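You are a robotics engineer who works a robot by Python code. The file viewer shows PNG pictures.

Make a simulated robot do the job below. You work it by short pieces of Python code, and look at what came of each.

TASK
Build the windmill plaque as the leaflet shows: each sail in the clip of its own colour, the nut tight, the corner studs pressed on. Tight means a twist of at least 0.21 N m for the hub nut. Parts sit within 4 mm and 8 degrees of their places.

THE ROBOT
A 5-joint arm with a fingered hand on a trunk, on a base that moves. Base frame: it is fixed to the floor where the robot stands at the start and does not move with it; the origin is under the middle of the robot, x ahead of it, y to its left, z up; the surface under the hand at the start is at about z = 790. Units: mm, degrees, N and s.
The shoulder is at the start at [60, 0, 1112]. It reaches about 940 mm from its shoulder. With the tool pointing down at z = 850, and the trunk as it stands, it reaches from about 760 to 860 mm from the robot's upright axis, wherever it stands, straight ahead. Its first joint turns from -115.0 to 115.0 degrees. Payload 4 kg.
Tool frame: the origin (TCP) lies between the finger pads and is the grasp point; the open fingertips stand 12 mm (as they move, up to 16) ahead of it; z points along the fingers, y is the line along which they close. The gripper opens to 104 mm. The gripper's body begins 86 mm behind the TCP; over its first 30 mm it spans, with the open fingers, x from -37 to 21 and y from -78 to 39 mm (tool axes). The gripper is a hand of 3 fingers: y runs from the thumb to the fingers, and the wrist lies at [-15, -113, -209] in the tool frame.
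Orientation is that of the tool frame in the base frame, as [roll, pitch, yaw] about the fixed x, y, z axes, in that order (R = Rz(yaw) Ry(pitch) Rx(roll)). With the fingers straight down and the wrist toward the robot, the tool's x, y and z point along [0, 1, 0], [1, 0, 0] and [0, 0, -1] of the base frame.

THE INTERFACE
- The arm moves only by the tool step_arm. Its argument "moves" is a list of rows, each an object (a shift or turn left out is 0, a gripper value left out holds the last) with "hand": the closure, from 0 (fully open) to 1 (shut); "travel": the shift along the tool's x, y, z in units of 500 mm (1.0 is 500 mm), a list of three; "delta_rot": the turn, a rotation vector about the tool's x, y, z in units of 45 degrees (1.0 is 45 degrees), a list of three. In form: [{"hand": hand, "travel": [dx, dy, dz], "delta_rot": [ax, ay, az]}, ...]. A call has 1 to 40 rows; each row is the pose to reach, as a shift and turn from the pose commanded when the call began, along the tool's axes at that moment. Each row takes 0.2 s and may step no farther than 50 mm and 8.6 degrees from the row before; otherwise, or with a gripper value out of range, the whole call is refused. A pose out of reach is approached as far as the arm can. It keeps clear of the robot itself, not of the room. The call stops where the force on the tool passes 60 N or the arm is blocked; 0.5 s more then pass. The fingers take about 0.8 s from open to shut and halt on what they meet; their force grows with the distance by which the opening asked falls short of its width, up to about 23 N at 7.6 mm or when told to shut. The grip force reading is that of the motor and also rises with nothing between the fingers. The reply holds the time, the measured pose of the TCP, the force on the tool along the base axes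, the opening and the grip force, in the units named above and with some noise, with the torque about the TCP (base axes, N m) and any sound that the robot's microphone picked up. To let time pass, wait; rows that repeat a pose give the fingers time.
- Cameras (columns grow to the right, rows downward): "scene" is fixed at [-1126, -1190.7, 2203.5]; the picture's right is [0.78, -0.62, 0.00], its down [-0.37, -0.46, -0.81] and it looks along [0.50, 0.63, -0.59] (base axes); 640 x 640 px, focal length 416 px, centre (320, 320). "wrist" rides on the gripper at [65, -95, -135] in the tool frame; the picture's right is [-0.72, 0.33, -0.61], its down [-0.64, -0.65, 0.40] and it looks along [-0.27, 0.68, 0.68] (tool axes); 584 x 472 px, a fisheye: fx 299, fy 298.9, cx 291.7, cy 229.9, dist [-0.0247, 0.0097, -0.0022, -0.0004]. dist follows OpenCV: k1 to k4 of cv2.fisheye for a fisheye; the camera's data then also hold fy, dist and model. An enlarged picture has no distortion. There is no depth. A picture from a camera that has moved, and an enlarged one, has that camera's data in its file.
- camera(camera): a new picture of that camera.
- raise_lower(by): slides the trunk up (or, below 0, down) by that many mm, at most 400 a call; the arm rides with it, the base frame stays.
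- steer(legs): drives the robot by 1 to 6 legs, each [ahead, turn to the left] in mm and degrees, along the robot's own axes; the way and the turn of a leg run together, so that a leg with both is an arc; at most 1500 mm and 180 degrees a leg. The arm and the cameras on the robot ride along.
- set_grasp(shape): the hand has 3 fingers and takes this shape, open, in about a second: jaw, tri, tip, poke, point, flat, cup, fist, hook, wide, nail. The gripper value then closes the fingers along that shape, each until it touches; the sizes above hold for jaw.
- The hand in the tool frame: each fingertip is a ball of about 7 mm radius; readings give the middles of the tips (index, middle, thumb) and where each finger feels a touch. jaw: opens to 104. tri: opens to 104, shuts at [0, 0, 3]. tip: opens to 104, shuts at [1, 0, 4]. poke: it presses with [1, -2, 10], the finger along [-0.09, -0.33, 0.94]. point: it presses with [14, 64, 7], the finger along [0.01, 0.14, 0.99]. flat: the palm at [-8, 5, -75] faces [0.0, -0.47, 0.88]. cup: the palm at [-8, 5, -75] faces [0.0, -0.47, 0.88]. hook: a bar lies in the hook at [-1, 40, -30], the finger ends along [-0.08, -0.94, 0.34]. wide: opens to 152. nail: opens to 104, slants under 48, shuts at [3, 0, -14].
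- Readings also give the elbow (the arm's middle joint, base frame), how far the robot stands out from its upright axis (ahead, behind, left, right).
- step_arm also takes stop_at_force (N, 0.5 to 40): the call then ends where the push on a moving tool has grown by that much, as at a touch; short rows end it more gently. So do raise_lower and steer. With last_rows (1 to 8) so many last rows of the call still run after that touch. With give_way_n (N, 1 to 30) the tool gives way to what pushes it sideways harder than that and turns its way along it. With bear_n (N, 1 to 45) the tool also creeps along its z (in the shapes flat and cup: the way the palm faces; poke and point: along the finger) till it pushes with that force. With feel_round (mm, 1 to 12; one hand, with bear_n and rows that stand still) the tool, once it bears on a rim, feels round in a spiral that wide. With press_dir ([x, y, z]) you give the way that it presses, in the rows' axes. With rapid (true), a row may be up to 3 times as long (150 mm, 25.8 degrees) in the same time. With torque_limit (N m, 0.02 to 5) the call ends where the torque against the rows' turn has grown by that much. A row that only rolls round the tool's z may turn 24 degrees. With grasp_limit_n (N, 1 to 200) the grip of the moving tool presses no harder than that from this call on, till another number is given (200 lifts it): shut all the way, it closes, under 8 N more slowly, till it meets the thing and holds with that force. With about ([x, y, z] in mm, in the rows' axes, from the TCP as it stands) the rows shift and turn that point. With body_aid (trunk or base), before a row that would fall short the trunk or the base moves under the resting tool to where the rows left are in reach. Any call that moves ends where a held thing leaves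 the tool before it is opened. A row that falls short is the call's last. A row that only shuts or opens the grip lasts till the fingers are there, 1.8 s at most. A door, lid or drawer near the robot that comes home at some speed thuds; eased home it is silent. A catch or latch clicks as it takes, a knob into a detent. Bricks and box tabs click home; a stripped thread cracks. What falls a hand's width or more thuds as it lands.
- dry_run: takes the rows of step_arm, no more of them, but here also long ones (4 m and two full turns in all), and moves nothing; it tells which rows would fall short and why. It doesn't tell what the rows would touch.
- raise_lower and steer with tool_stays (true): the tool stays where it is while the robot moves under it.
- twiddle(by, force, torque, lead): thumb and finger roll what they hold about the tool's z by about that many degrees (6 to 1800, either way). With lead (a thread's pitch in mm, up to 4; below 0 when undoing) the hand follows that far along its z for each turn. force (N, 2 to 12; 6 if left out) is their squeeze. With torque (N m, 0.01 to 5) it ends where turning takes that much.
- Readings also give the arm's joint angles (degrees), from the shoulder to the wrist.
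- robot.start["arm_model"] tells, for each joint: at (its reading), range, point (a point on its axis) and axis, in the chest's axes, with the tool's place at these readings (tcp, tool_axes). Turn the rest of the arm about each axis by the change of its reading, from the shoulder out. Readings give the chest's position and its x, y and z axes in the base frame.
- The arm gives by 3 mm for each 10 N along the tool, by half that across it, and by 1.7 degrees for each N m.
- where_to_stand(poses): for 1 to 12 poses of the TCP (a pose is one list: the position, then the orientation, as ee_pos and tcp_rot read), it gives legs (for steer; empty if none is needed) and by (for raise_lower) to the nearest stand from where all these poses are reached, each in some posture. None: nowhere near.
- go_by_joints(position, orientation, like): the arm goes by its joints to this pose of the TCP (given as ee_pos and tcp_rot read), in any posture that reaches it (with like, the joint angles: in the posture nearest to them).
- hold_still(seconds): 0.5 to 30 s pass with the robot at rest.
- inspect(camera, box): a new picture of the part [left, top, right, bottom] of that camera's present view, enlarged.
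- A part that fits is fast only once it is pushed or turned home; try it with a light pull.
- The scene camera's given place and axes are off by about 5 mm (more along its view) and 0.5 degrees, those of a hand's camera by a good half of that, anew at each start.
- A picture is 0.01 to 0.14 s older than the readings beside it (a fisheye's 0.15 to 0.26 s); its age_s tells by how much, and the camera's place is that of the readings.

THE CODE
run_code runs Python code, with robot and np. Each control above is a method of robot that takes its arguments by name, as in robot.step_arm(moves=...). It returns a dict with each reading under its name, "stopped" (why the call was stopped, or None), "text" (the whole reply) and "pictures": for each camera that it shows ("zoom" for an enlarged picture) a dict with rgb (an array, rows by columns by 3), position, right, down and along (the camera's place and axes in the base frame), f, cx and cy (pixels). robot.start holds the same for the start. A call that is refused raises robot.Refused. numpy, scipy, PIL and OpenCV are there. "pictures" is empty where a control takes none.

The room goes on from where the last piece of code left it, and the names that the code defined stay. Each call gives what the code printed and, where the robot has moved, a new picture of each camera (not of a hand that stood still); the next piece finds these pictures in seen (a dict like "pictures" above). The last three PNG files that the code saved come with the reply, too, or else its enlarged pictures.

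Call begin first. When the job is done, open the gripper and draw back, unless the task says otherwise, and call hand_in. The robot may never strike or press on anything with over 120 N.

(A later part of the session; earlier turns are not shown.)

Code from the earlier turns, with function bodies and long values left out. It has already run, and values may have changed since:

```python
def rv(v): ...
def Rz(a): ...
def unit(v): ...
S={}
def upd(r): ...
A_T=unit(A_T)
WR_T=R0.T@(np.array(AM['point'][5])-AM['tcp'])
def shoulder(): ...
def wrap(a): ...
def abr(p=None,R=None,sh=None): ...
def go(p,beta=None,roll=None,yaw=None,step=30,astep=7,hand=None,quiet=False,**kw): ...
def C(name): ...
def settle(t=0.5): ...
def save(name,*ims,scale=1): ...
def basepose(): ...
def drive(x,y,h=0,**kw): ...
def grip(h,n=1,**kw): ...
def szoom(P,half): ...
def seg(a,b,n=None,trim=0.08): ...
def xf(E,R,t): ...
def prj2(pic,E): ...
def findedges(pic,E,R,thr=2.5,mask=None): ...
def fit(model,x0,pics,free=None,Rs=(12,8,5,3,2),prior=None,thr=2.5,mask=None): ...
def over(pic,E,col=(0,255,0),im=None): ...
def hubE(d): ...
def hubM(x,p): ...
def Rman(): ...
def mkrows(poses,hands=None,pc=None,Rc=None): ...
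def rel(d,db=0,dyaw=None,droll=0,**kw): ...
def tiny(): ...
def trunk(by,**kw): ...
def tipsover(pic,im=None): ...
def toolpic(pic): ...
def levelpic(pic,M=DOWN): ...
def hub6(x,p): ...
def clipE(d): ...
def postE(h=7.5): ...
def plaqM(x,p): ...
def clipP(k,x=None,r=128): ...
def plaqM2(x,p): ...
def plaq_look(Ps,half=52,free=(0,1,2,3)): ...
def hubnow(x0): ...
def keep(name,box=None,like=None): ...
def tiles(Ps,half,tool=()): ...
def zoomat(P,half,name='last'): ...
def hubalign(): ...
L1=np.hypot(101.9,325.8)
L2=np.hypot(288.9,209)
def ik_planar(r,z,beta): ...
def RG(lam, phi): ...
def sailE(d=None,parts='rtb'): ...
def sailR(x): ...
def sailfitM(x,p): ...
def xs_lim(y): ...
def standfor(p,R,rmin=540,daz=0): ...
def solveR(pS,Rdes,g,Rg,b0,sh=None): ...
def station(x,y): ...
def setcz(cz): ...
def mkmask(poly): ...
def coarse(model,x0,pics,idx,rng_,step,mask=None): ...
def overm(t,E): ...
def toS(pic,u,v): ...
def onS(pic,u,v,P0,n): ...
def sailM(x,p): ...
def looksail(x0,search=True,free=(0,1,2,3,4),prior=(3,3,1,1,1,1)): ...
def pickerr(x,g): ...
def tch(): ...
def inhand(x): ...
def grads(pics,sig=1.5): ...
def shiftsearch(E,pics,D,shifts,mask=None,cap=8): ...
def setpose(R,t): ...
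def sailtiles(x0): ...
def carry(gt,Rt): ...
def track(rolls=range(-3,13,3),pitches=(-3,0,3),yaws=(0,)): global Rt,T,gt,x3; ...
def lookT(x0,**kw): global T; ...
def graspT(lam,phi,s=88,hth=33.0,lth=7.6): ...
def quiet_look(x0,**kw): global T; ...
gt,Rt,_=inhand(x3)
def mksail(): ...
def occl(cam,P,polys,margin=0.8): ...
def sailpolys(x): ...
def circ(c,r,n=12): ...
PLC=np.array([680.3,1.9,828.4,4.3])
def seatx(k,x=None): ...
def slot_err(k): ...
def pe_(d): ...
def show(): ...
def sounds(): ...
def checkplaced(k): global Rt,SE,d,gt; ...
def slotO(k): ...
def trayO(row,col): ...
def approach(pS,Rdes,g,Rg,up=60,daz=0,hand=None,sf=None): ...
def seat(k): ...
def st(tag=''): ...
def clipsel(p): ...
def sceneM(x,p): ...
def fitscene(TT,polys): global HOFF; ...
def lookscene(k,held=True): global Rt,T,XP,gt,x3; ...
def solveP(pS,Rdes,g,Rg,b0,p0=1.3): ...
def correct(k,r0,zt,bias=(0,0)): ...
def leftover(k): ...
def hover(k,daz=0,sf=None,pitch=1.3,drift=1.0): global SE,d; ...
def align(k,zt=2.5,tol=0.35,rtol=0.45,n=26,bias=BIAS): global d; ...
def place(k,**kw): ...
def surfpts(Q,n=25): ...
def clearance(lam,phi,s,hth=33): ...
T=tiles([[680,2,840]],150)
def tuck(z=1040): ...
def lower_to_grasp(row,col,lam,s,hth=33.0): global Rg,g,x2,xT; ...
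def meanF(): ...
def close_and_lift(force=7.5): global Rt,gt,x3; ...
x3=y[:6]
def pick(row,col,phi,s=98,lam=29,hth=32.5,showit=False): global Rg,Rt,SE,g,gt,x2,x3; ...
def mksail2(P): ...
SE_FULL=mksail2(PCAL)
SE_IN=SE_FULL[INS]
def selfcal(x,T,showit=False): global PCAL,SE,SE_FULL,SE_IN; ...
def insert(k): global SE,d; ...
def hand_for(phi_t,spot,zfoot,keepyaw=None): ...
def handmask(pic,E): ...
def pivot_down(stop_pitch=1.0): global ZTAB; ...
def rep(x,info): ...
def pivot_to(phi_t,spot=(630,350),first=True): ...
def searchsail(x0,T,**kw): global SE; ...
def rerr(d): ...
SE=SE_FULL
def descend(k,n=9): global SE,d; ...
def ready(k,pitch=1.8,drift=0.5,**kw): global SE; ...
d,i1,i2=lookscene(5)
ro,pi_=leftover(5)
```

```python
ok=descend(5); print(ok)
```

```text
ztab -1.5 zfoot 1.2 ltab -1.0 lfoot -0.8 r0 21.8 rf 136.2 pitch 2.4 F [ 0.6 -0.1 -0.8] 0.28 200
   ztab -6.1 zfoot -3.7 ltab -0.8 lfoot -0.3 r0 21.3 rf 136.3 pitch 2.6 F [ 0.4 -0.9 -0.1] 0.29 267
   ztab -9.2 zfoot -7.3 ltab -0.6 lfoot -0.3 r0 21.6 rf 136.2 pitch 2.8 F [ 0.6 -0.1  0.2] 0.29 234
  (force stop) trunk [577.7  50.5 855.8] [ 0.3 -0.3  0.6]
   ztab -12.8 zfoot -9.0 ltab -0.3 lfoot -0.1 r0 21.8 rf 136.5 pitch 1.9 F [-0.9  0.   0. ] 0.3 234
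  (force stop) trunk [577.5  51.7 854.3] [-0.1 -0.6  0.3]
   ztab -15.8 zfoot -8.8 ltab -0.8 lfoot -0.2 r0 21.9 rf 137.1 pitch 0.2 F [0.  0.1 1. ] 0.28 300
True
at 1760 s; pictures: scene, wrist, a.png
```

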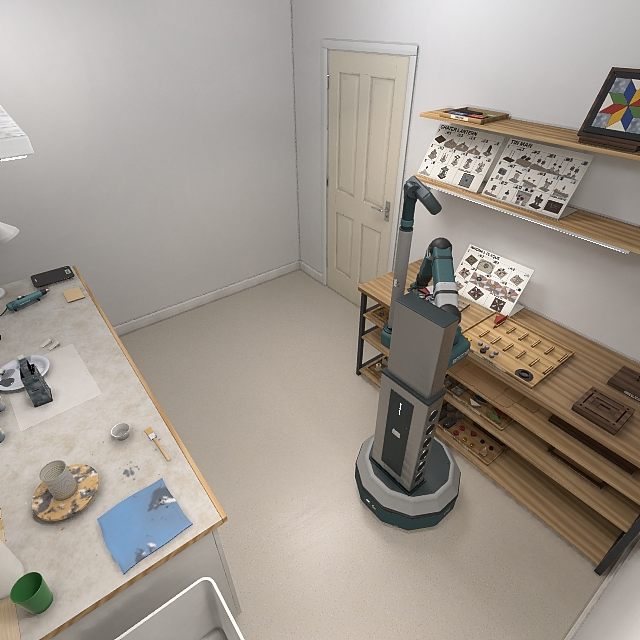

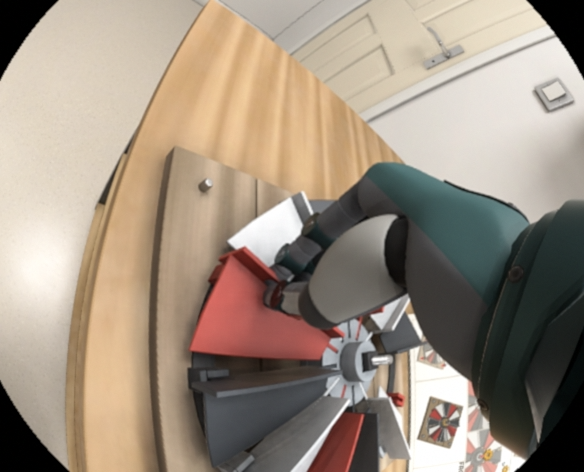

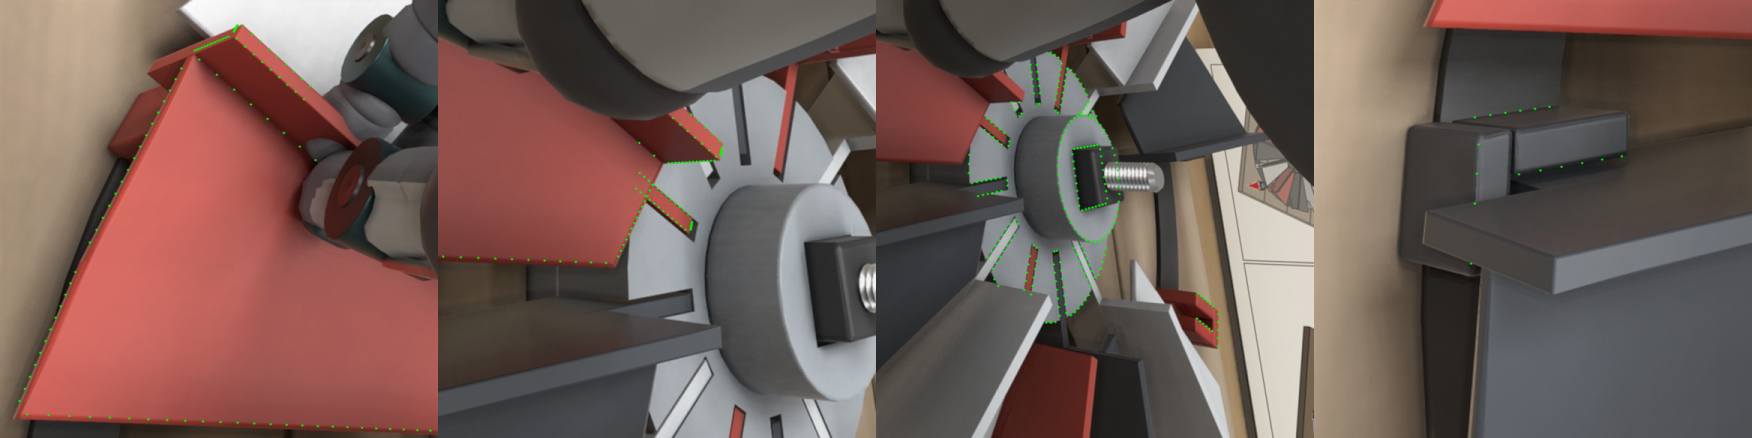

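```python
seat(5)
for phi in (22,28,33,36,40,44):
  for lam in (26,30):
    g_,Rg_=graspT(lam,phi,98,32.5); o,R=slotO(11); Rp=R@rv([0,1.8,0]); p=o+Rp@g_; Rr=Rp@Rg_
    a=Rr@A_T; w=p+Rr@WR_T; az=np.degrees(np.arctan2(a[1],a[0])); beta=np.degrees(np.arccos(-a[2]))
    if az>0: az-=180; beta=-beta
    u=np.array([np.cos(np.radians(az)),np.sin(np.radians(az))])
    print(phi,lam,'az %.1f beta %.1f'%(az,beta),'wrist',w,'sh600',w[:2]-600*u,'sh670',w[:2]-670*u)
print(L1,L2,S['r']['text'])
```

```text
(force stop) trunk [577.3  51.8 854.3] [-1.2 -0.4  0.6]
  tips [[5.6, 13.0, 4.2], [-10.8, 12.9, 3.4], [0.5, -14.6, 2.6]] touch None w 13.7 gf 0.0 F ['mean force: [-0.27, -0.14, 0.03]']
placed 5 r0 21.29 ltab -1.54 ltab2 -1.49 ztab -17.36 rfoot 135.97 lfoot -0.44 zfoot -9.32 yaw 0.18 roll -3.12 pitch -0.27 0.35 250
22 26 az -80.4 beta 32.5 wrist [ 736.21   53.07 1057.3 ] sh600 [636.18 644.67] sh670 [624.51 713.69]
22 30 az -84.8 beta 35.6 wrist [ 744.59   66.54 1052.67] sh600 [690.39 664.08] sh670 [684.07 733.8 ]
28 26 az -73.5 beta 36.2 wrist [ 716.99   62.32 1046.43] sh600 [547.06 637.75] sh670 [527.24 704.89]
28 30 az -78.3 beta 39.0 wrist [ 725.79   75.58 1042.01] sh600 [604.06 663.1 ] sh670 [589.86 731.65]
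33 26 az -69.0 beta 39.8 wrist [ 701.82   69.62 1035.72] sh600 [486.55 629.67] sh670 [461.44 695.01]
33 30 az -73.8 beta 42.2 wrist [ 710.96   82.72 1031.5 ] sh600 [543.57 658.89] sh670 [524.04 726.11]
36 26 az -66.6 beta 42.0 wrist [ 693.15   73.79 1028.6 ] sh600 [455.33 624.65] sh670 [427.58 688.92]
36 30 az -71.5 beta 44.3 wrist [ 702.48   86.8  1024.52] sh600 [511.78 655.69] sh670 [489.53 722.06]
40 26 az -64.0 beta 45.1 wrist [ 682.12   79.1  1018.34] sh600 [418.75 618.2 ] sh670 [388.02 681.1 ]
40 30 az -68.7 beta 47.1 wrist [ 691.71   91.98 1014.46] sh600 [474.08 651.13] sh670 [448.7  716.36]
44 26 az -61.7 beta 48.3 wrist [ 671.77   84.08 1007.25] sh600 [387.16 612.28] sh670 [353.96 673.91]
44 30 az -66.4 beta 50.1 wrist [ 681.59   96.85 1003.59] sh600 [441.19 646.58] sh670 [413.14 710.72]
341.36380886086914 356.5728677283228 time_s: 1764.9
ee_pos: [578.3, 53.4, 888.3]
tcp_rot: [-178.4, 9.4, 151.2]
contact_force: [0.3, 0.4, -0.2]
mean force: [0.11, 0.31, -0.13]
ft_torque: [0.0, -0.03, 0.0]
width: 13.7
gripper_force: 0.1
shape: jaw
fingertips: [[5.6, 13.0, 4.2], [-10.8, 12.9, 3.4], [0.5, -14.6, 2.6]]
joint angles: [-47.5, 54.4, 0.0, 93.1, 0.0, -4.1, -15.9]
elbow: [361.2, -198.8, 1381.0]
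trunk travel left (down, up): [-728.0, 262.0]
robot x, y, heading: [99.2, -417.7, 0.8]
stands out: [523.0, 286.0, 519.0, 326.0]
chest position: [102.2, -420.6, 1212.8]
chest axes: [[0.9999, 0.0121, 0.0], [-0.0121, 0.9999, -0.0002], [0.0, 0.0002, 1.0]]
at 1765 s; pictures: scene, wrist, a.png
```

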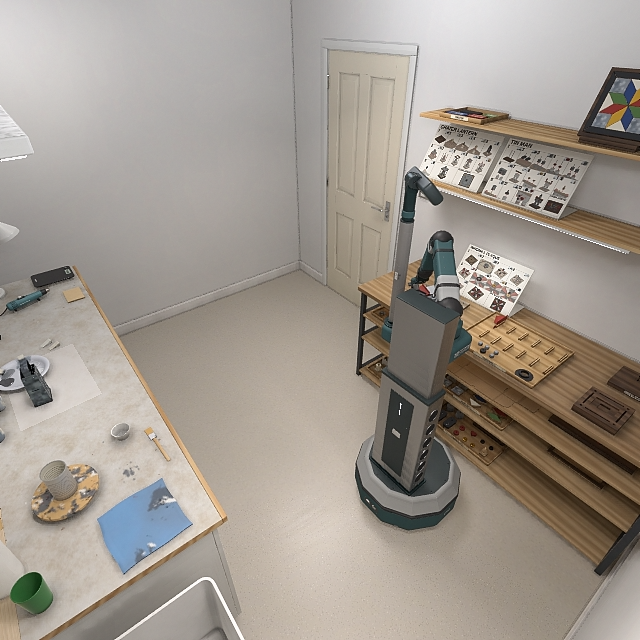

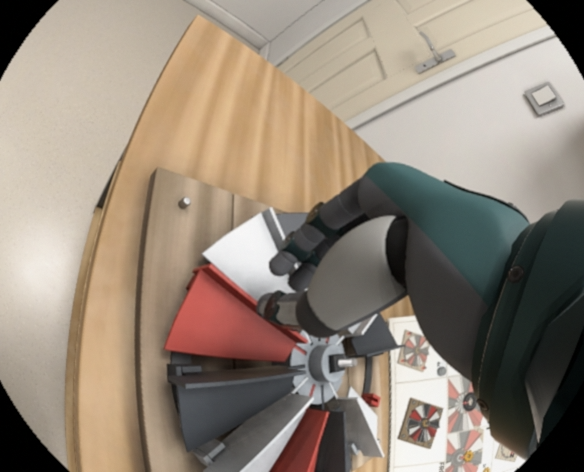

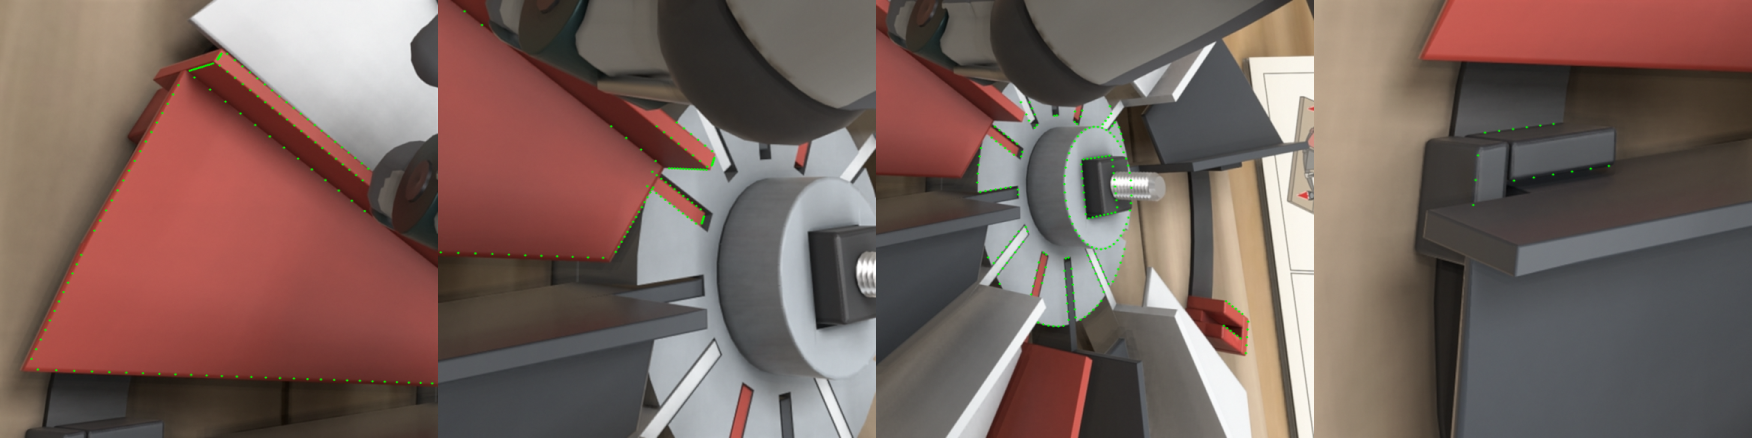

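```python
pick(1,0,37,showit=False)
grip(1.0,3,grasp_limit_n=9.5); settle(); track(rolls=(-2,0,2),pitches=(-2,0,2),yaws=(-1.5,0,1.5))
tuck(); st(); print(S['r']['stands out'])
track(rolls=(-2,0,2),pitches=(-2,0,2),yaws=(-1.5,0,1.5))
save('a.png',szoom(np.array([496,434,600.]),110))
```

```text
{'az': -43.7, 'beta': 45.7, 'r': 652.5, 'base': [178.8, 170.6], 'cz': 1150, 'q': [80.0, 45.0, 9.3]}
station [178.78 170.63] [178.   171.6    0.79] 
target [ 855.31 -366.13  874.86] [ 45.51 -57.    -0.25]
phi 36.97570741587875 e [ 0.32 -0.   -0.54] {'n': 588, 'inl': 0.35, 'med': 0.33, 'sc': 1654} touch None
selfcal [ 759.17 -363.74  795.36   -1.18   -2.5    -0.  ] [ 0.    0.   -0.06  0.    0.13  0.03 -0.29  0.16  0.02  0.22  0.13  0.  ] {'n': 588, 'inl': 0.38, 'med': 0.22}
e [ 0.25 -0.06 -0.56]
  tips [[5.8, 3.9, 3.9], [-10.3, 6.2, 4.5], [0.5, -7.1, 2.4]] touch [[6.5, 0.8, 4.3], [-11.2, 0.7, 4.2], [-1.3, -5.0, 5.8]] w 0.0 gf 7.2 F ['mean force: [-0.03, -1.97, 0.63]']
  tips [[5.1, 3.8, 4.0], [-10.8, 5.5, 2.9], [-0.4, -8.3, 2.1]] touch [[4.8, 0.1, 5.0], [-11.6, 0.8, 4.2], [-2.3, -4.7, 4.5]] w 0.3 gf 5.2 F ['mean force: [-0.5, -0.05, 0.94]']
sail [ 760.3 -367.1  810.7    1.3   -2.    -2.7] 0.37 | lam,phi,yaw [26.7 34.2 -3.7] tips [[104, -5, 34], [90, -6, 26], [98, 7, 34]]
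sail [ 761.9 -369.9  877.5    3.1   -1.9   -4.5] 0.36 | lam,phi,yaw [27.2 32.3 -5.1] tips [[104, -4, 35], [89, -5, 25], [99, 5, 34]]
 t 1818.5 p [ 668.   -20.8 1041.3] abr [-28.8   45.82 -56.76  -0.11] F [-0.5 -0.9  0.3] T [0.02 0.02 0.01] w 0.0 gf 9.5 q [ 29.7  40.7 136.7 -43.2  56.7] base [179.  171.7   0.9] cz 1330.6  
[505.0, 286.0, 326.0, 326.0]
sail [581.1 -50.7 997.6  18.7  -1.5  -4.8] 0.35 | lam,phi,yaw [28.2 32.  -5. ] tips [[104, -4, 35], [89, -5, 25], [99, 5, 34]]
at 1818 s; pictures: scene, wrist, a.png
```

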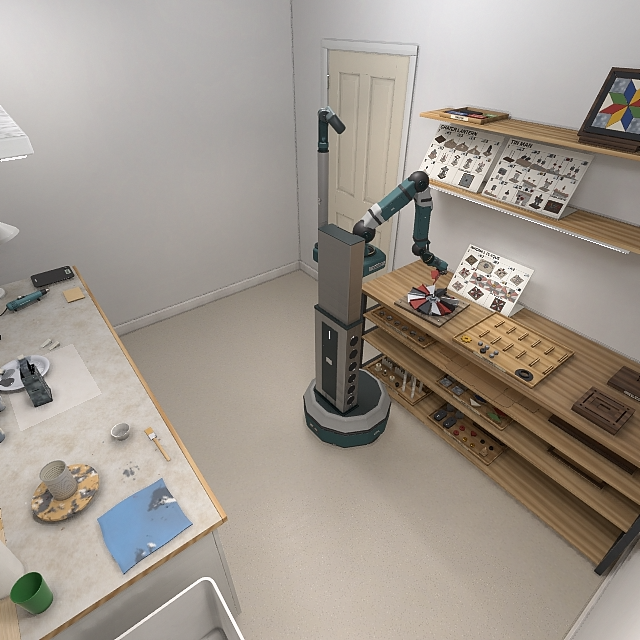

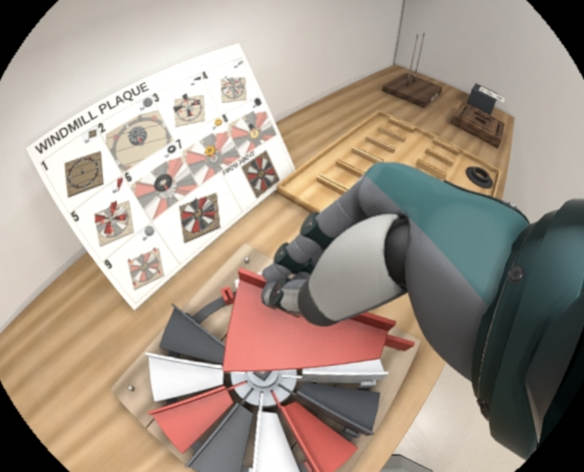

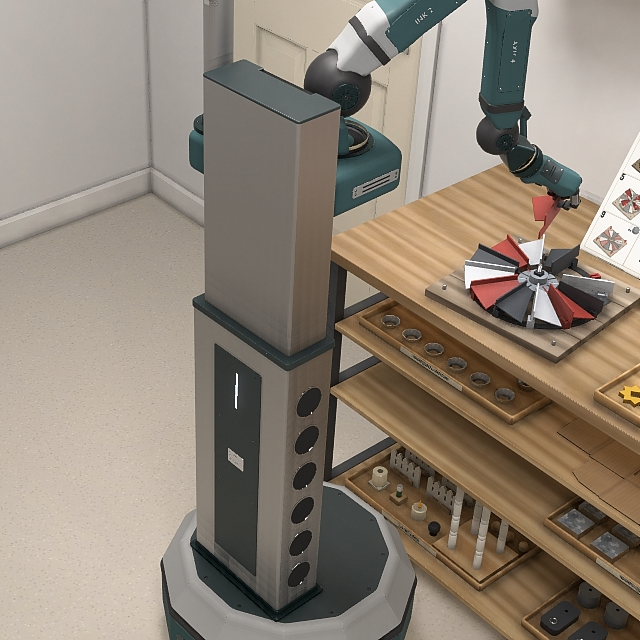

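```python
def stand2(k,pitch=1.8,drift=0.3,h=-85,ymin=748):
    o,R=slotO(k); Rp=R@rv([0,pitch,0])@rv([-drift,0,0]); p=o+Rp@gt; Rr=Rp@Rt
    a=Rr@A_T; w=p+Rr@WR_T; az=np.degrees(np.arctan2(a[1],a[0])); beta=np.degrees(np.arccos(-a[2]))
    u=np.array([np.cos(np.radians(az)),np.sin(np.radians(az))]); uh=np.array([np.cos(np.radians(h)),np.sin(np.radians(h))])
    r=(ymin+60*uh[1]-w[1])/(-u[1]); sh=w[:2]-r*u
    return dict(az=az,beta=beta,r=r,base=sh-60*uh,h=h,cz=1150,q=np.array(ik_planar(r,w[2]-1150,beta)),q2=np.array(ik_planar(r,w[2]+60-1150,beta)))
sf=stand2(11); print(sf)
upd(robot.steer(legs=[[-85,0]])); st()
az,b,r_,_=abr(); sh=shoulder(); go([sh[0]+450,sh[1]-30,1040],b,r_); print(S['r']['stands out'])
drive(95,620,55)
uh=np.array([np.cos(np.radians(sf['h'])),np.sin(np.radians(sf['h']))]); P=sf['base']-250*uh
bx,by,bh=basepose(); a=np.degrees(np.arctan2(P[1]-by,P[0]-bx))
drive(P[0],P[1],a); print(S['r']['stands out']); tiny()
```

```text
{'az': np.float64(-77.84721835523585), 'beta': np.float64(40.68757603533798), 'r': np.float64(618.800164045223), 'base': array([585.39, 748.  ]), 'h': -85, 'cz': 1150, 'q': array([67.85, 63.63,  7.83]), 'q2': array([60.88, 66.59, 11.84])}
 t 1819.8 p [ 581.1  -20.7 1043. ] abr [-28.75  45.78 -56.71   0.2 ] F [-0.5 -0.2 -0.5] T [ 0.03 -0.01 -0.01] w 0.0 gf 9.8 q [ 29.5  40.8 136.6 -43.1  56.8] base [ 92.1 166.6   0.8] cz 1330.1  
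go t 1821.5 p [ 604.2  138.8 1038.6] abr [ -8.81  45.74 -56.49   0.06] F [ 0.9 -0.2  0. ] T [ 0.04  0.01 -0.02] w 0.0 gf 9.3 q [  9.6  40.8 139.4 -46.   56.6] base [ 92.2 166.6   0.8] cz 1330.0  
[529.0, 286.0, 326.0, 326.0]
drive t 1829.7 p [ 424.5 1019.5 1038.1] abr [ 45.12  45.76 -56.64   0.09] F [-0.1  0.5 -0.6] T [-0.03  0.   -0.01] w 0.0 gf 9.6 q [  9.4  41.  139.2 -46.   56.8] base [ 98.9 623.2  54.5] cz 1329.4  
drive t 1834.3 p [ 983.1 1293.6 1038.6] abr [ 29.83  45.89 -56.9   -0.16] F [ 0.7  0.6 -0.1] T [0.01 0.03 0.03] w 0.0 gf 9.6 q [  9.4  41.  139.3 -46.   56.8] base [ 566.6 1000.    39.2] cz 1329.8  
[530.0, 286.0, 326.0, 326.0]
at 1834 s; pictures: scene, wrist, n.png
```

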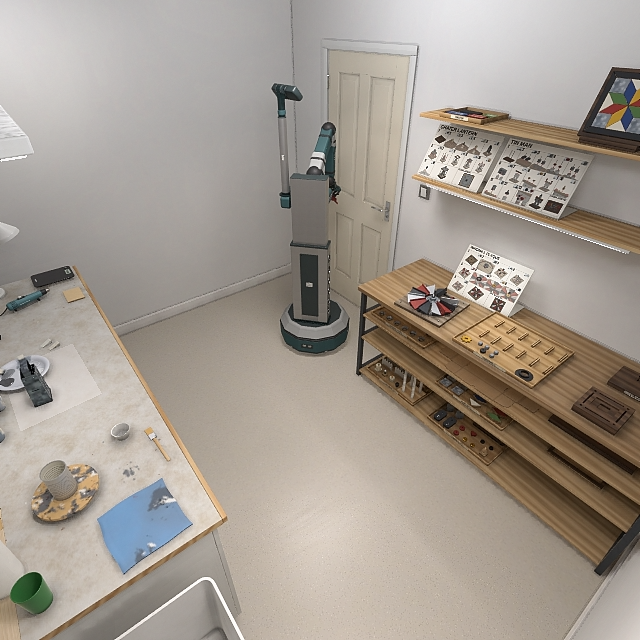

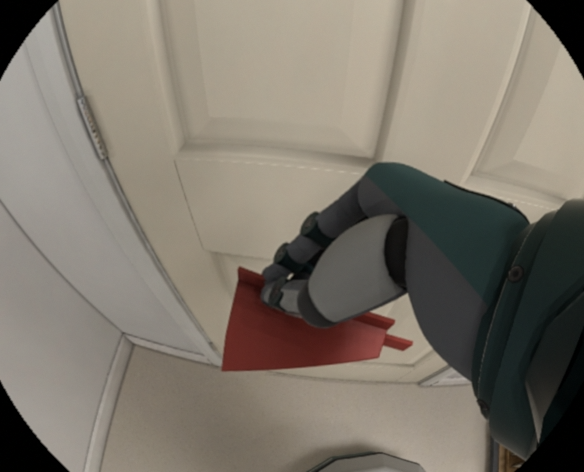

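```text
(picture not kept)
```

```python
bh=basepose()[2]; tot=(sf['h']-bh)%360
upd(robot.steer(legs=[[0,float(tot/2)],[0,float(tot/2)]])); st(); settle()
track(rolls=(-2,0,2),pitches=(-2,0,2),yaws=(-1.5,0,1.5)); sf=stand2(11); print(sf)
pic=keep('full'); 
E=np.vstack([seg([496,434,790],[1100,417,790],n=40),seg([496,434,790],[480,-100,790],n=40)])
save('a.png',over(pic,E))
```

```text
t 1844.2 p [ 540.7  488.1 1038.2] abr [-97.88  45.71 -56.84  -0.03] F [ 0.   0.6 -0.7] T [-0.01 -0.01 -0.02] w 0.0 gf 9.7 q [  9.4  41.  139.2 -46.   56.8] base [563.6 997.4 -88.6] cz 1329.8  
sail [483.7 560.7 994.7 -51.2   2.8  -4. ] 0.33 | lam,phi,yaw [33.  32.9 -1.7] tips [[103, -4, 36], [87, -4, 26], [98, 8, 34]]
{'az': np.float64(-79.05488161970923), 'beta': np.float64(44.349435975657514), 'r': np.float64(602.395440476268), 'base': array([602.32, 748.  ]), 'h': -85, 'cz': 1150, 'q': array([66.14, 68.92,  0.59]), 'q2': array([59.  , 71.96,  4.69])}
at 1845 s; pictures: scene, wrist, a.png
```

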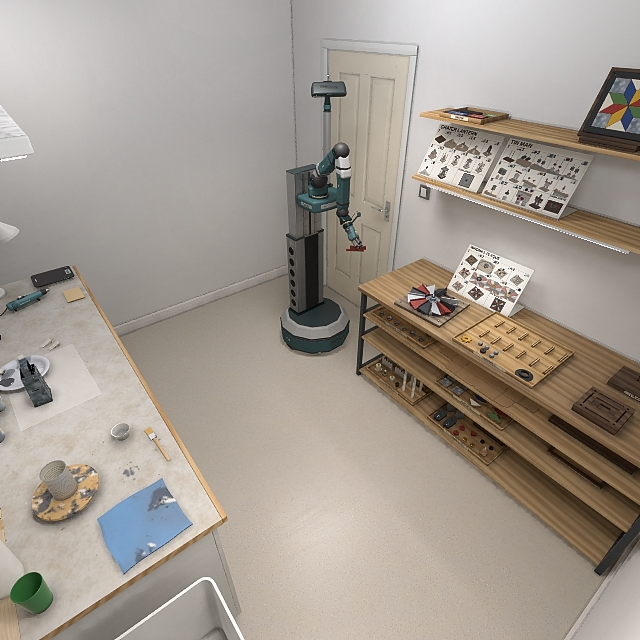

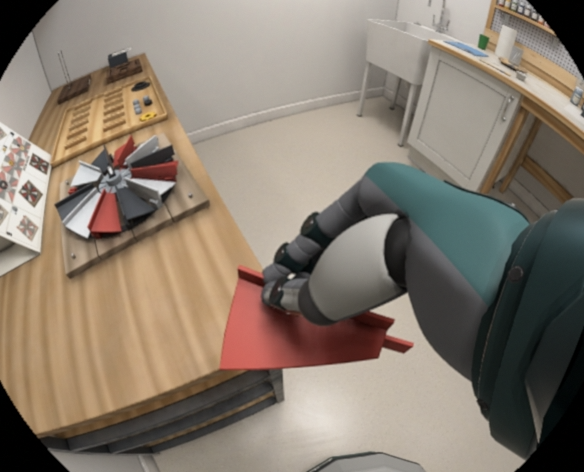

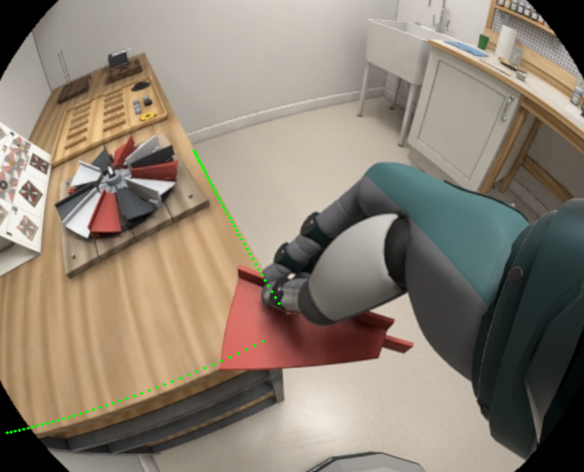

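```python
def goto2(k,ymin=770,**kw):
    bx,by,bh=basepose(); h=-82
    for _ in range(3):
        sf=stand2(k,h=h,ymin=ymin,**kw); h=np.degrees(np.arctan2(sf['base'][1]-by,sf['base'][0]-bx))
    print(sf)
    upd(robot.steer(legs=[[0,float(h-bh)]])); bx,by,bh=basepose()
    v=sf['base']-[bx,by]; e=wrap(np.degrees(np.arctan2(v[1],v[0]))-bh)
    upd(robot.steer(legs=[[float(np.linalg.norm(v)),float(2*e) if abs(e)>0.5 else 0]])); st()
    return sf
def hover2(k,sf,up=50):
    global d,SE
    SE=SE_FULL; o,R=slotO(k); pS=o+R@[3,0,0]
    cz=sf['cz']+up
    if S['p'][2]+(cz-S['cp'][2])<1000: go([S['p'][0],S['p'][1],1000-(cz-S['cp'][2])],quiet=True)
    setcz(cz); track(rolls=(-2,0,2),pitches=(-2,0,2),yaws=(-1.5,0,1.5))
    p,b,r,pe=solveR(pS+[0,0,up],R,gt,Rt,sf['beta']); print('target',p,np.array([b,r,pe]))
    sh=shoulder(); v=(p-sh)[:2]; mid=np.r_[sh[:2]+unit(v)*min(np.linalg.norm(v),520),max(S['p'][2],1000)]
    for q,kw in ((mid,{}),(np.r_[p[:2],max(p[2]+60,955)],{}),(p,dict(stop_at_force=5))):
        go(q,b,r,quiet=True,**kw)
        if S['r']['stopped'] or np.linalg.norm(S['p']-q)>15: st(); raise RuntimeError('stopped or short')
    settle(); track(rolls=(-3,0,3),pitches=(-3,0,3),yaws=(-2,0,2))
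    d,i1,i2=lookscene(k); print(pe_(d),i1['inl'],i2,XP)
sf=goto2(11); hover2(11,sf); print(leftover(11)); show()
```

```text
{'az': np.float64(-79.05488161970923), 'beta': np.float64(44.349435975657514), 'r': np.float64(625.1645459311746), 'base': array([594.88, 770.  ]), 'h': np.float64(-82.00462365106759), 'cz': 1150, 'q': array([70.  , 60.62,  5.04]), 'q2': array([62.89, 63.99,  8.78])}
 t 1847.8 p [ 631.8  258.2 1037.4] abr [-91.42  45.71 -56.75   0.07] F [-0.9  0.  -0.2] T [0.   0.01 0.03] w 0.0 gf 9.2 q [  9.4  41.1 139.2 -46.1  56.9] base [594.7 767.  -82. ] cz 1329.9  
sail [569.1 324.5 957.2 -44.4   2.8  -4.1] 0.34 | lam,phi,yaw [32.9 32.8 -1.9] tips [[102, -4, 35], [87, -4, 26], [97, 6, 35]]
target [789.7  -50.47 901.23] [ 43.97 -47.78  -1.9 ]
sail [704.3  -8.4 866.5 -24.6   1.    1.6] 0.32 | lam,phi,yaw [34.2 32.6 -2.1] tips [[103, -3, 37], [88, -4, 27], [97, 7, 34]]
r0 23.19 ltab -0.52 ltab2 -0.21 ztab 30.01 rfoot 137.88 lfoot 1.33 zfoot 34.46 yaw 1.12 roll 1.05 pitch 1.53 0.33 {'n': 209, 'inl': 0.25, 'med': 0.27, 'clips': []} [683.12   2.69 828.81   4.3    0.5   -0.7    0.     0.08]
(np.float64(0.28497488934589027), np.float64(0.08510534467005988))
at 1859 s; pictures: scene, wrist, a.png
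```

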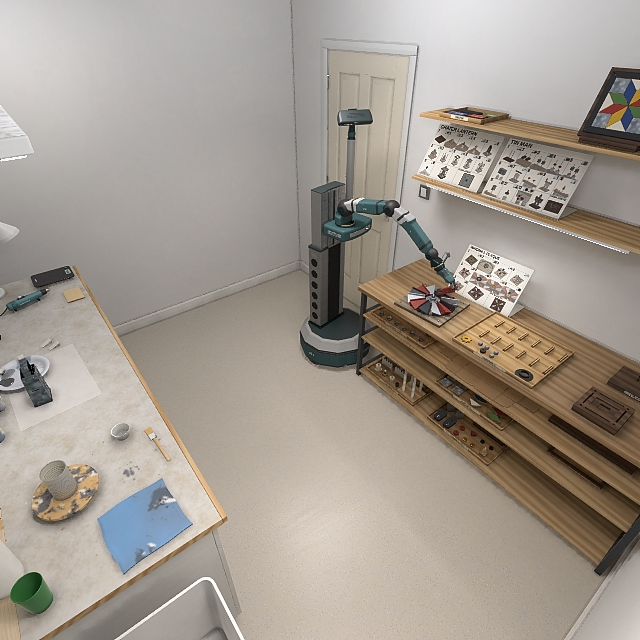

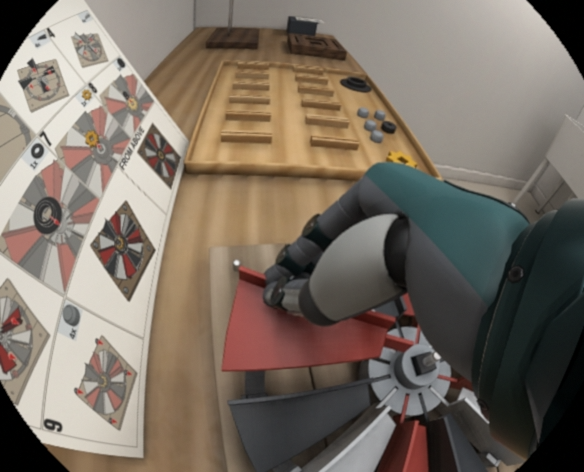

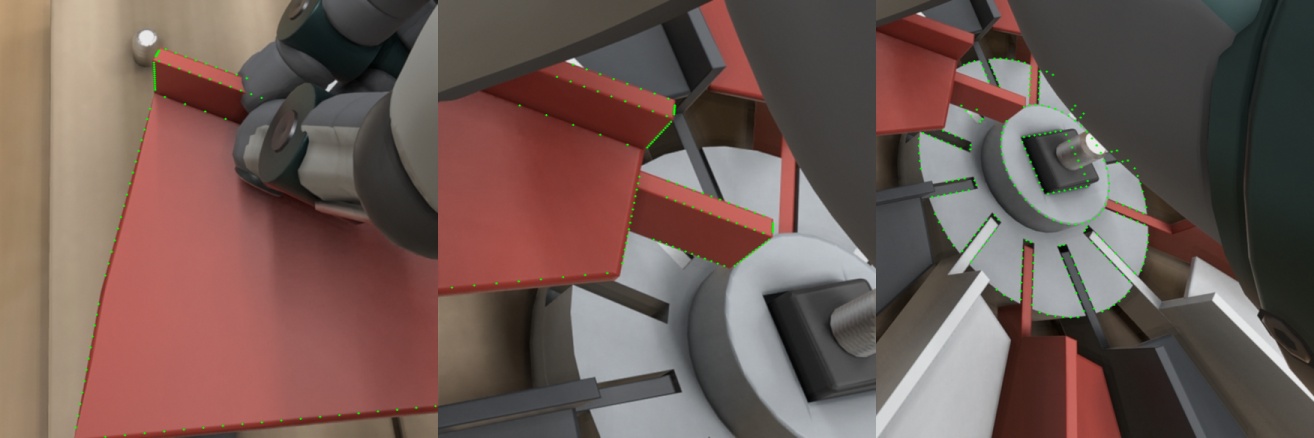

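```python
c=C('full')['position']; print('cam',c,'clear at seat',(964+0.58*(c[2]-47-890)-c[0])*0.865)
tch()
SE=SE_FULL; print(align(11)); show()
```

```text
cam [ 816.29   38.53 1056.94] clear at seat 187.9460633969854
  tips [[6.1, 3.6, 3.1], [-11.4, 4.9, 3.4], [-0.5, -6.0, 2.3]] touch [[5.1, 2.9, 4.3], [-11.4, 3.2, 4.4], [-1.6, -2.5, 3.6]] w 0.0 gf 9.6 F ['mean force: [-0.47, -0.19, 0.1]']
not aligned r0 22.01 ltab -0.71 ltab2 -0.65 ztab 2.52 rfoot 136.73 lfoot -0.62 zfoot 12.80 yaw 0.25 roll 0.29 pitch -1.40
False
at 1887 s; pictures: scene, wrist, a.png
```

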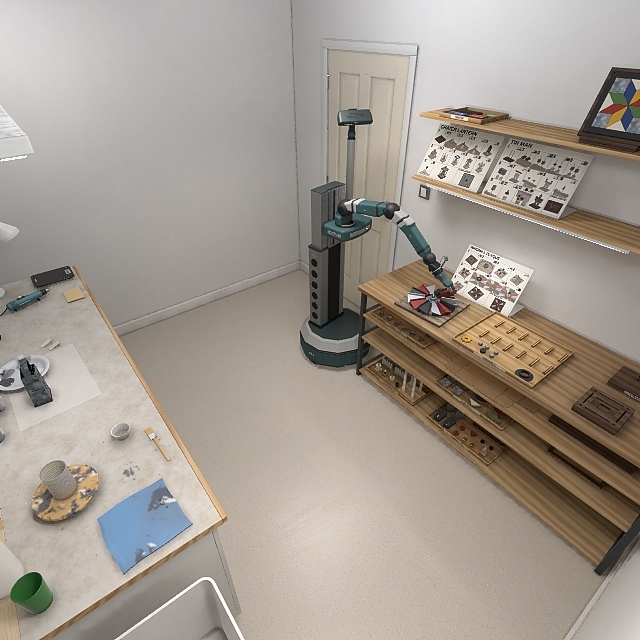

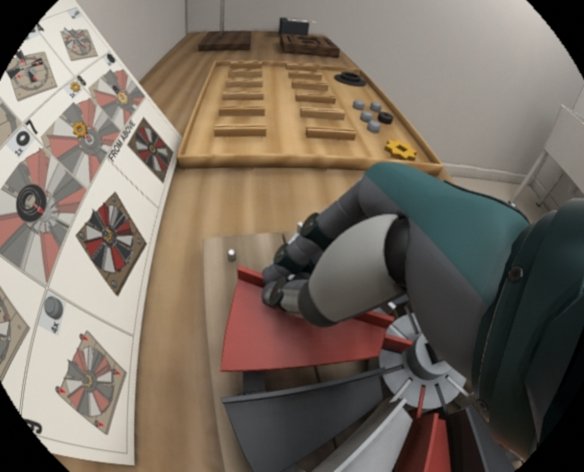

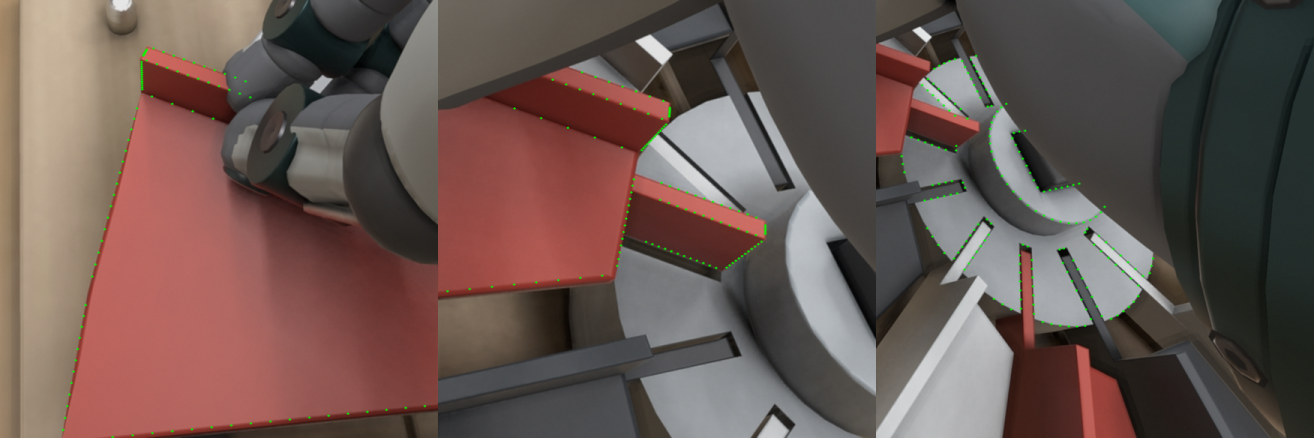

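```python
for i in range(2):
    trunk(-4.5,stop_at_force=3); sounds(); settle(); SE=SE_FULL if i==0 else SE_IN
    d,i1,i2=lookscene(11); print(pe_(d),i1['inl'],i2['n'],S['F'])
    if d['ztab']>-0.5: break
show()
```

```text
r0 22.06 ltab -1.87 ltab2 -1.48 ztab -2.15 rfoot 136.73 lfoot 0.41 zfoot 8.54 yaw 1.35 roll 0.23 pitch -1.60 0.3 183 [ 0.6 -1.6 -1.1]
r0 21.59 ltab -1.19 ltab2 -0.90 ztab -6.35 rfoot 136.30 lfoot 0.52 zfoot 3.38 yaw 1.05 roll -0.25 pitch -1.12 0.3 158 [ 0.4  0.8 -0.6]
at 1890 s; pictures: scene, wrist, a.png
```

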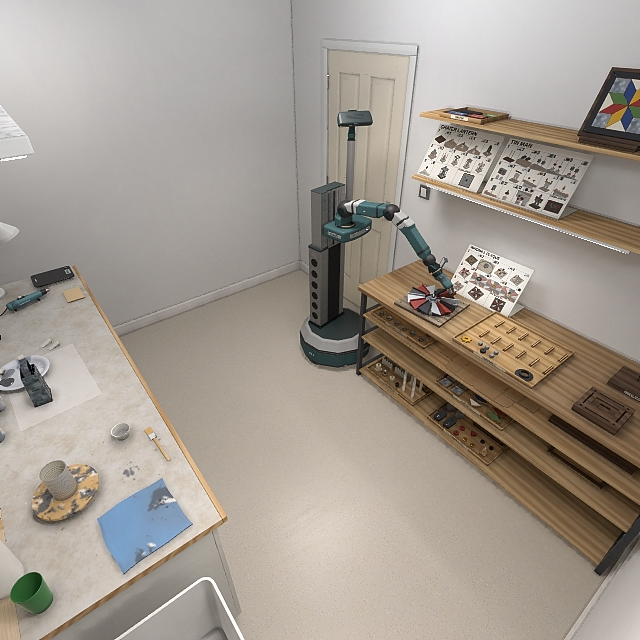

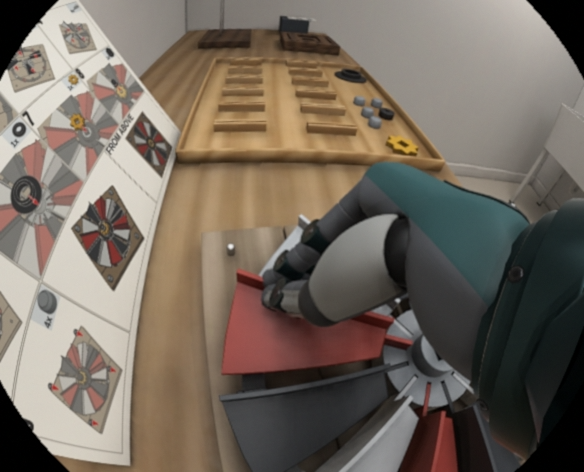

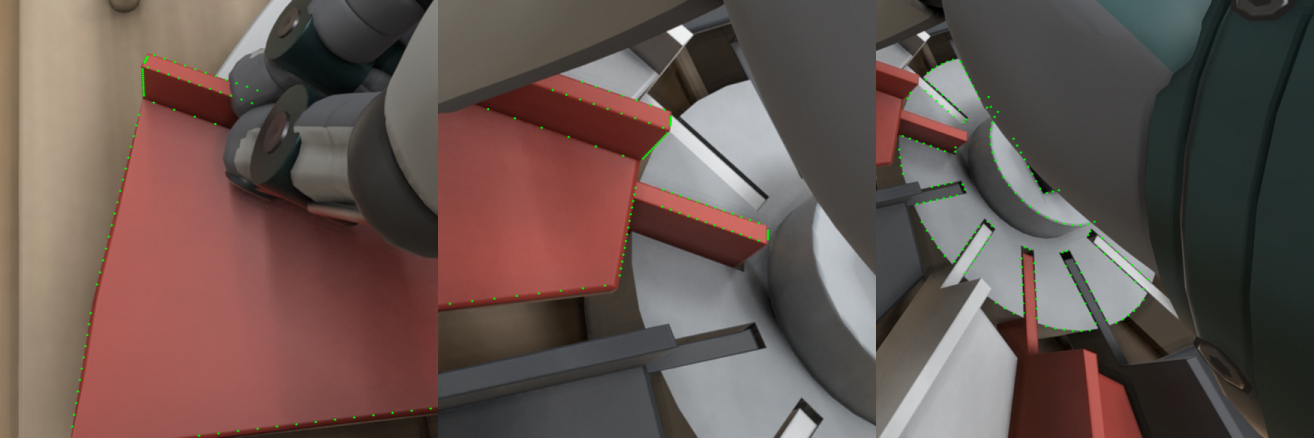

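```python
for i in range(3):
    if abs(d['lfoot']+0.3)<0.5 and d['rfoot']<136.5: break
    rel(Rz(XP[3]+330)@[min(0,136.0-d['rfoot']),(-0.3-d['lfoot'])*0.9,0],stop_at_force=4); settle()
    d,i1,i2=lookscene(11); print(pe_(d),i1['inl'],i2['n'],S['F'])
ok=descend(11); print(ok)
```

```text
r0 22.03 ltab -1.21 ltab2 -0.91 ztab -6.66 rfoot 136.73 lfoot 0.43 zfoot 3.76 yaw 1.03 roll -0.36 pitch -1.47 0.31 158 [0.  1.2 0. ]
r0 21.05 ltab -1.20 ltab2 -1.07 ztab -7.66 rfoot 135.73 lfoot -0.68 zfoot 3.89 yaw 0.46 roll -0.43 pitch -2.03 0.32 158 [-0.1 -0.8  1. ]
   ztab -12.5 zfoot -0.3 ltab -1.3 lfoot -0.5 r0 20.9 rf 135.5 pitch -2.4 F [ 0.9  0.7 -0.7] 0.31 150
False
at 1893 s; pictures: scene, wrist, a.png
```

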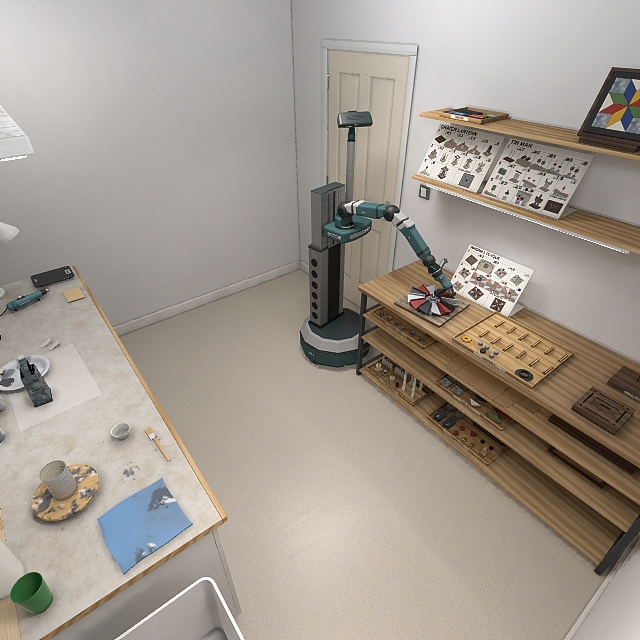

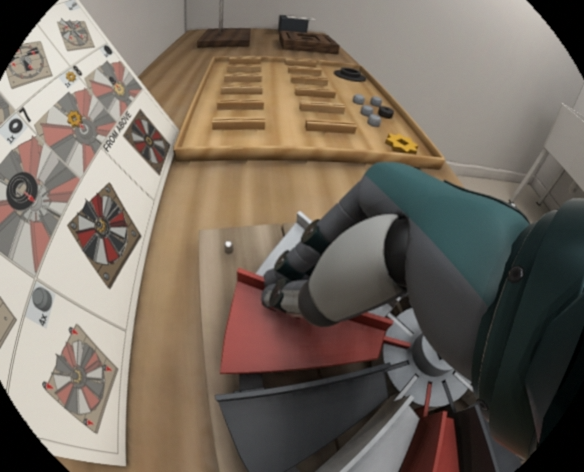

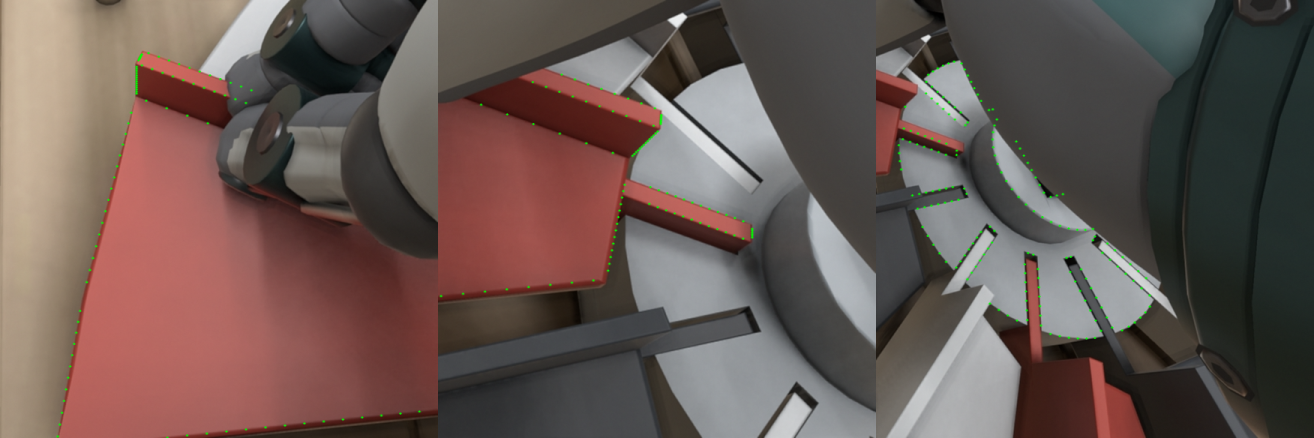

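```python
for i in range(4):
    trunk(-3,stop_at_force=4); sounds(); s_=S['r']['stopped']; settle()
    d,i1,i2=lookscene(11); print(pe_(d),i1['inl'],S['F'])
    if d['zfoot']<-8.3 or s_ or d['pitch']<-3.8: break
show()
```

```text
r0 21.03 ltab -1.18 ltab2 -1.05 ztab -14.51 rfoot 135.68 lfoot -0.65 zfoot -2.25 yaw 0.48 roll 0.12 pitch -2.39 0.31 [0.2 0.2 0.2]
r0 20.19 ltab -1.13 ltab2 -1.04 ztab -15.07 rfoot 134.93 lfoot -0.82 zfoot -5.87 yaw 0.36 roll -0.02 pitch -0.86 0.29 [ 0.2 -0.1 -0.1]
r0 19.97 ltab -1.20 ltab2 -1.16 ztab -16.12 rfoot 134.73 lfoot -1.17 zfoot -8.76 yaw 0.21 roll -0.48 pitch 0.07 0.3 [1.3 0.5 0.6]
at 1897 s; pictures: scene, wrist, a.png
```

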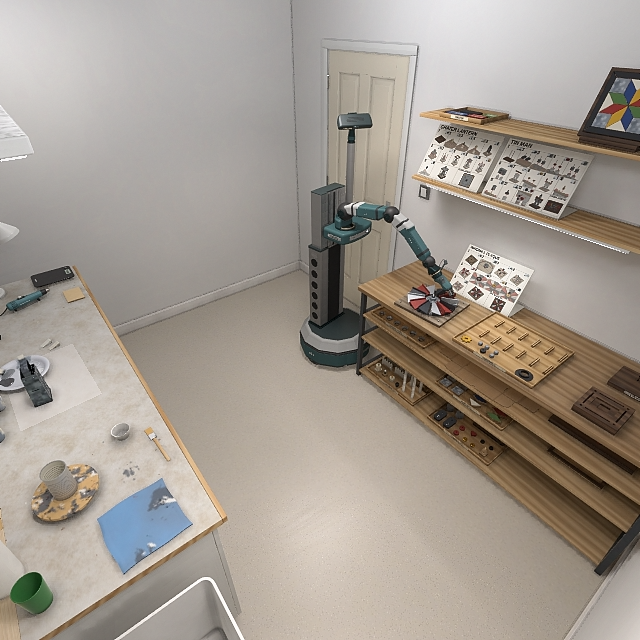

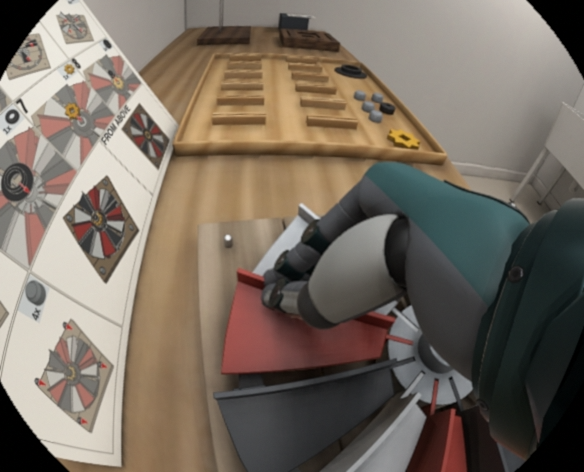

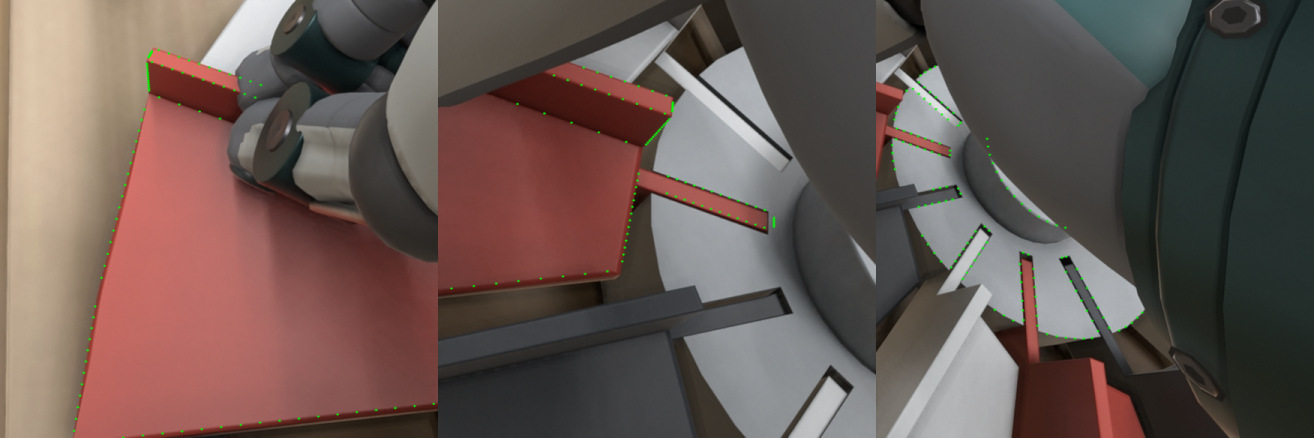

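```python
seat(11)
trunk(70); rel([-20,40,0]); settle()
t=zoomat(PLC[:3]+[0,0,10],60); save('b.png',t)
```

```text
(force stop) trunk [785.7 -49.9 853.6] [-0.2 -0.8  1.2]
  tips [[4.7, 13.5, 3.9], [-10.4, 14.2, 3.7], [0.3, -14.7, 1.7]] touch None w 14.9 gf 0.2 F ['mean force: [-0.31, -0.24, -0.2]']
placed 11 r0 19.72 ltab -1.08 ltab2 -1.08 ztab -16.50 rfoot 134.47 lfoot -1.53 zfoot -10.49 yaw -0.01 roll -2.83 pitch 0.75 0.33 225
at 1905 s; pictures: scene, wrist, a.png, b.png
```

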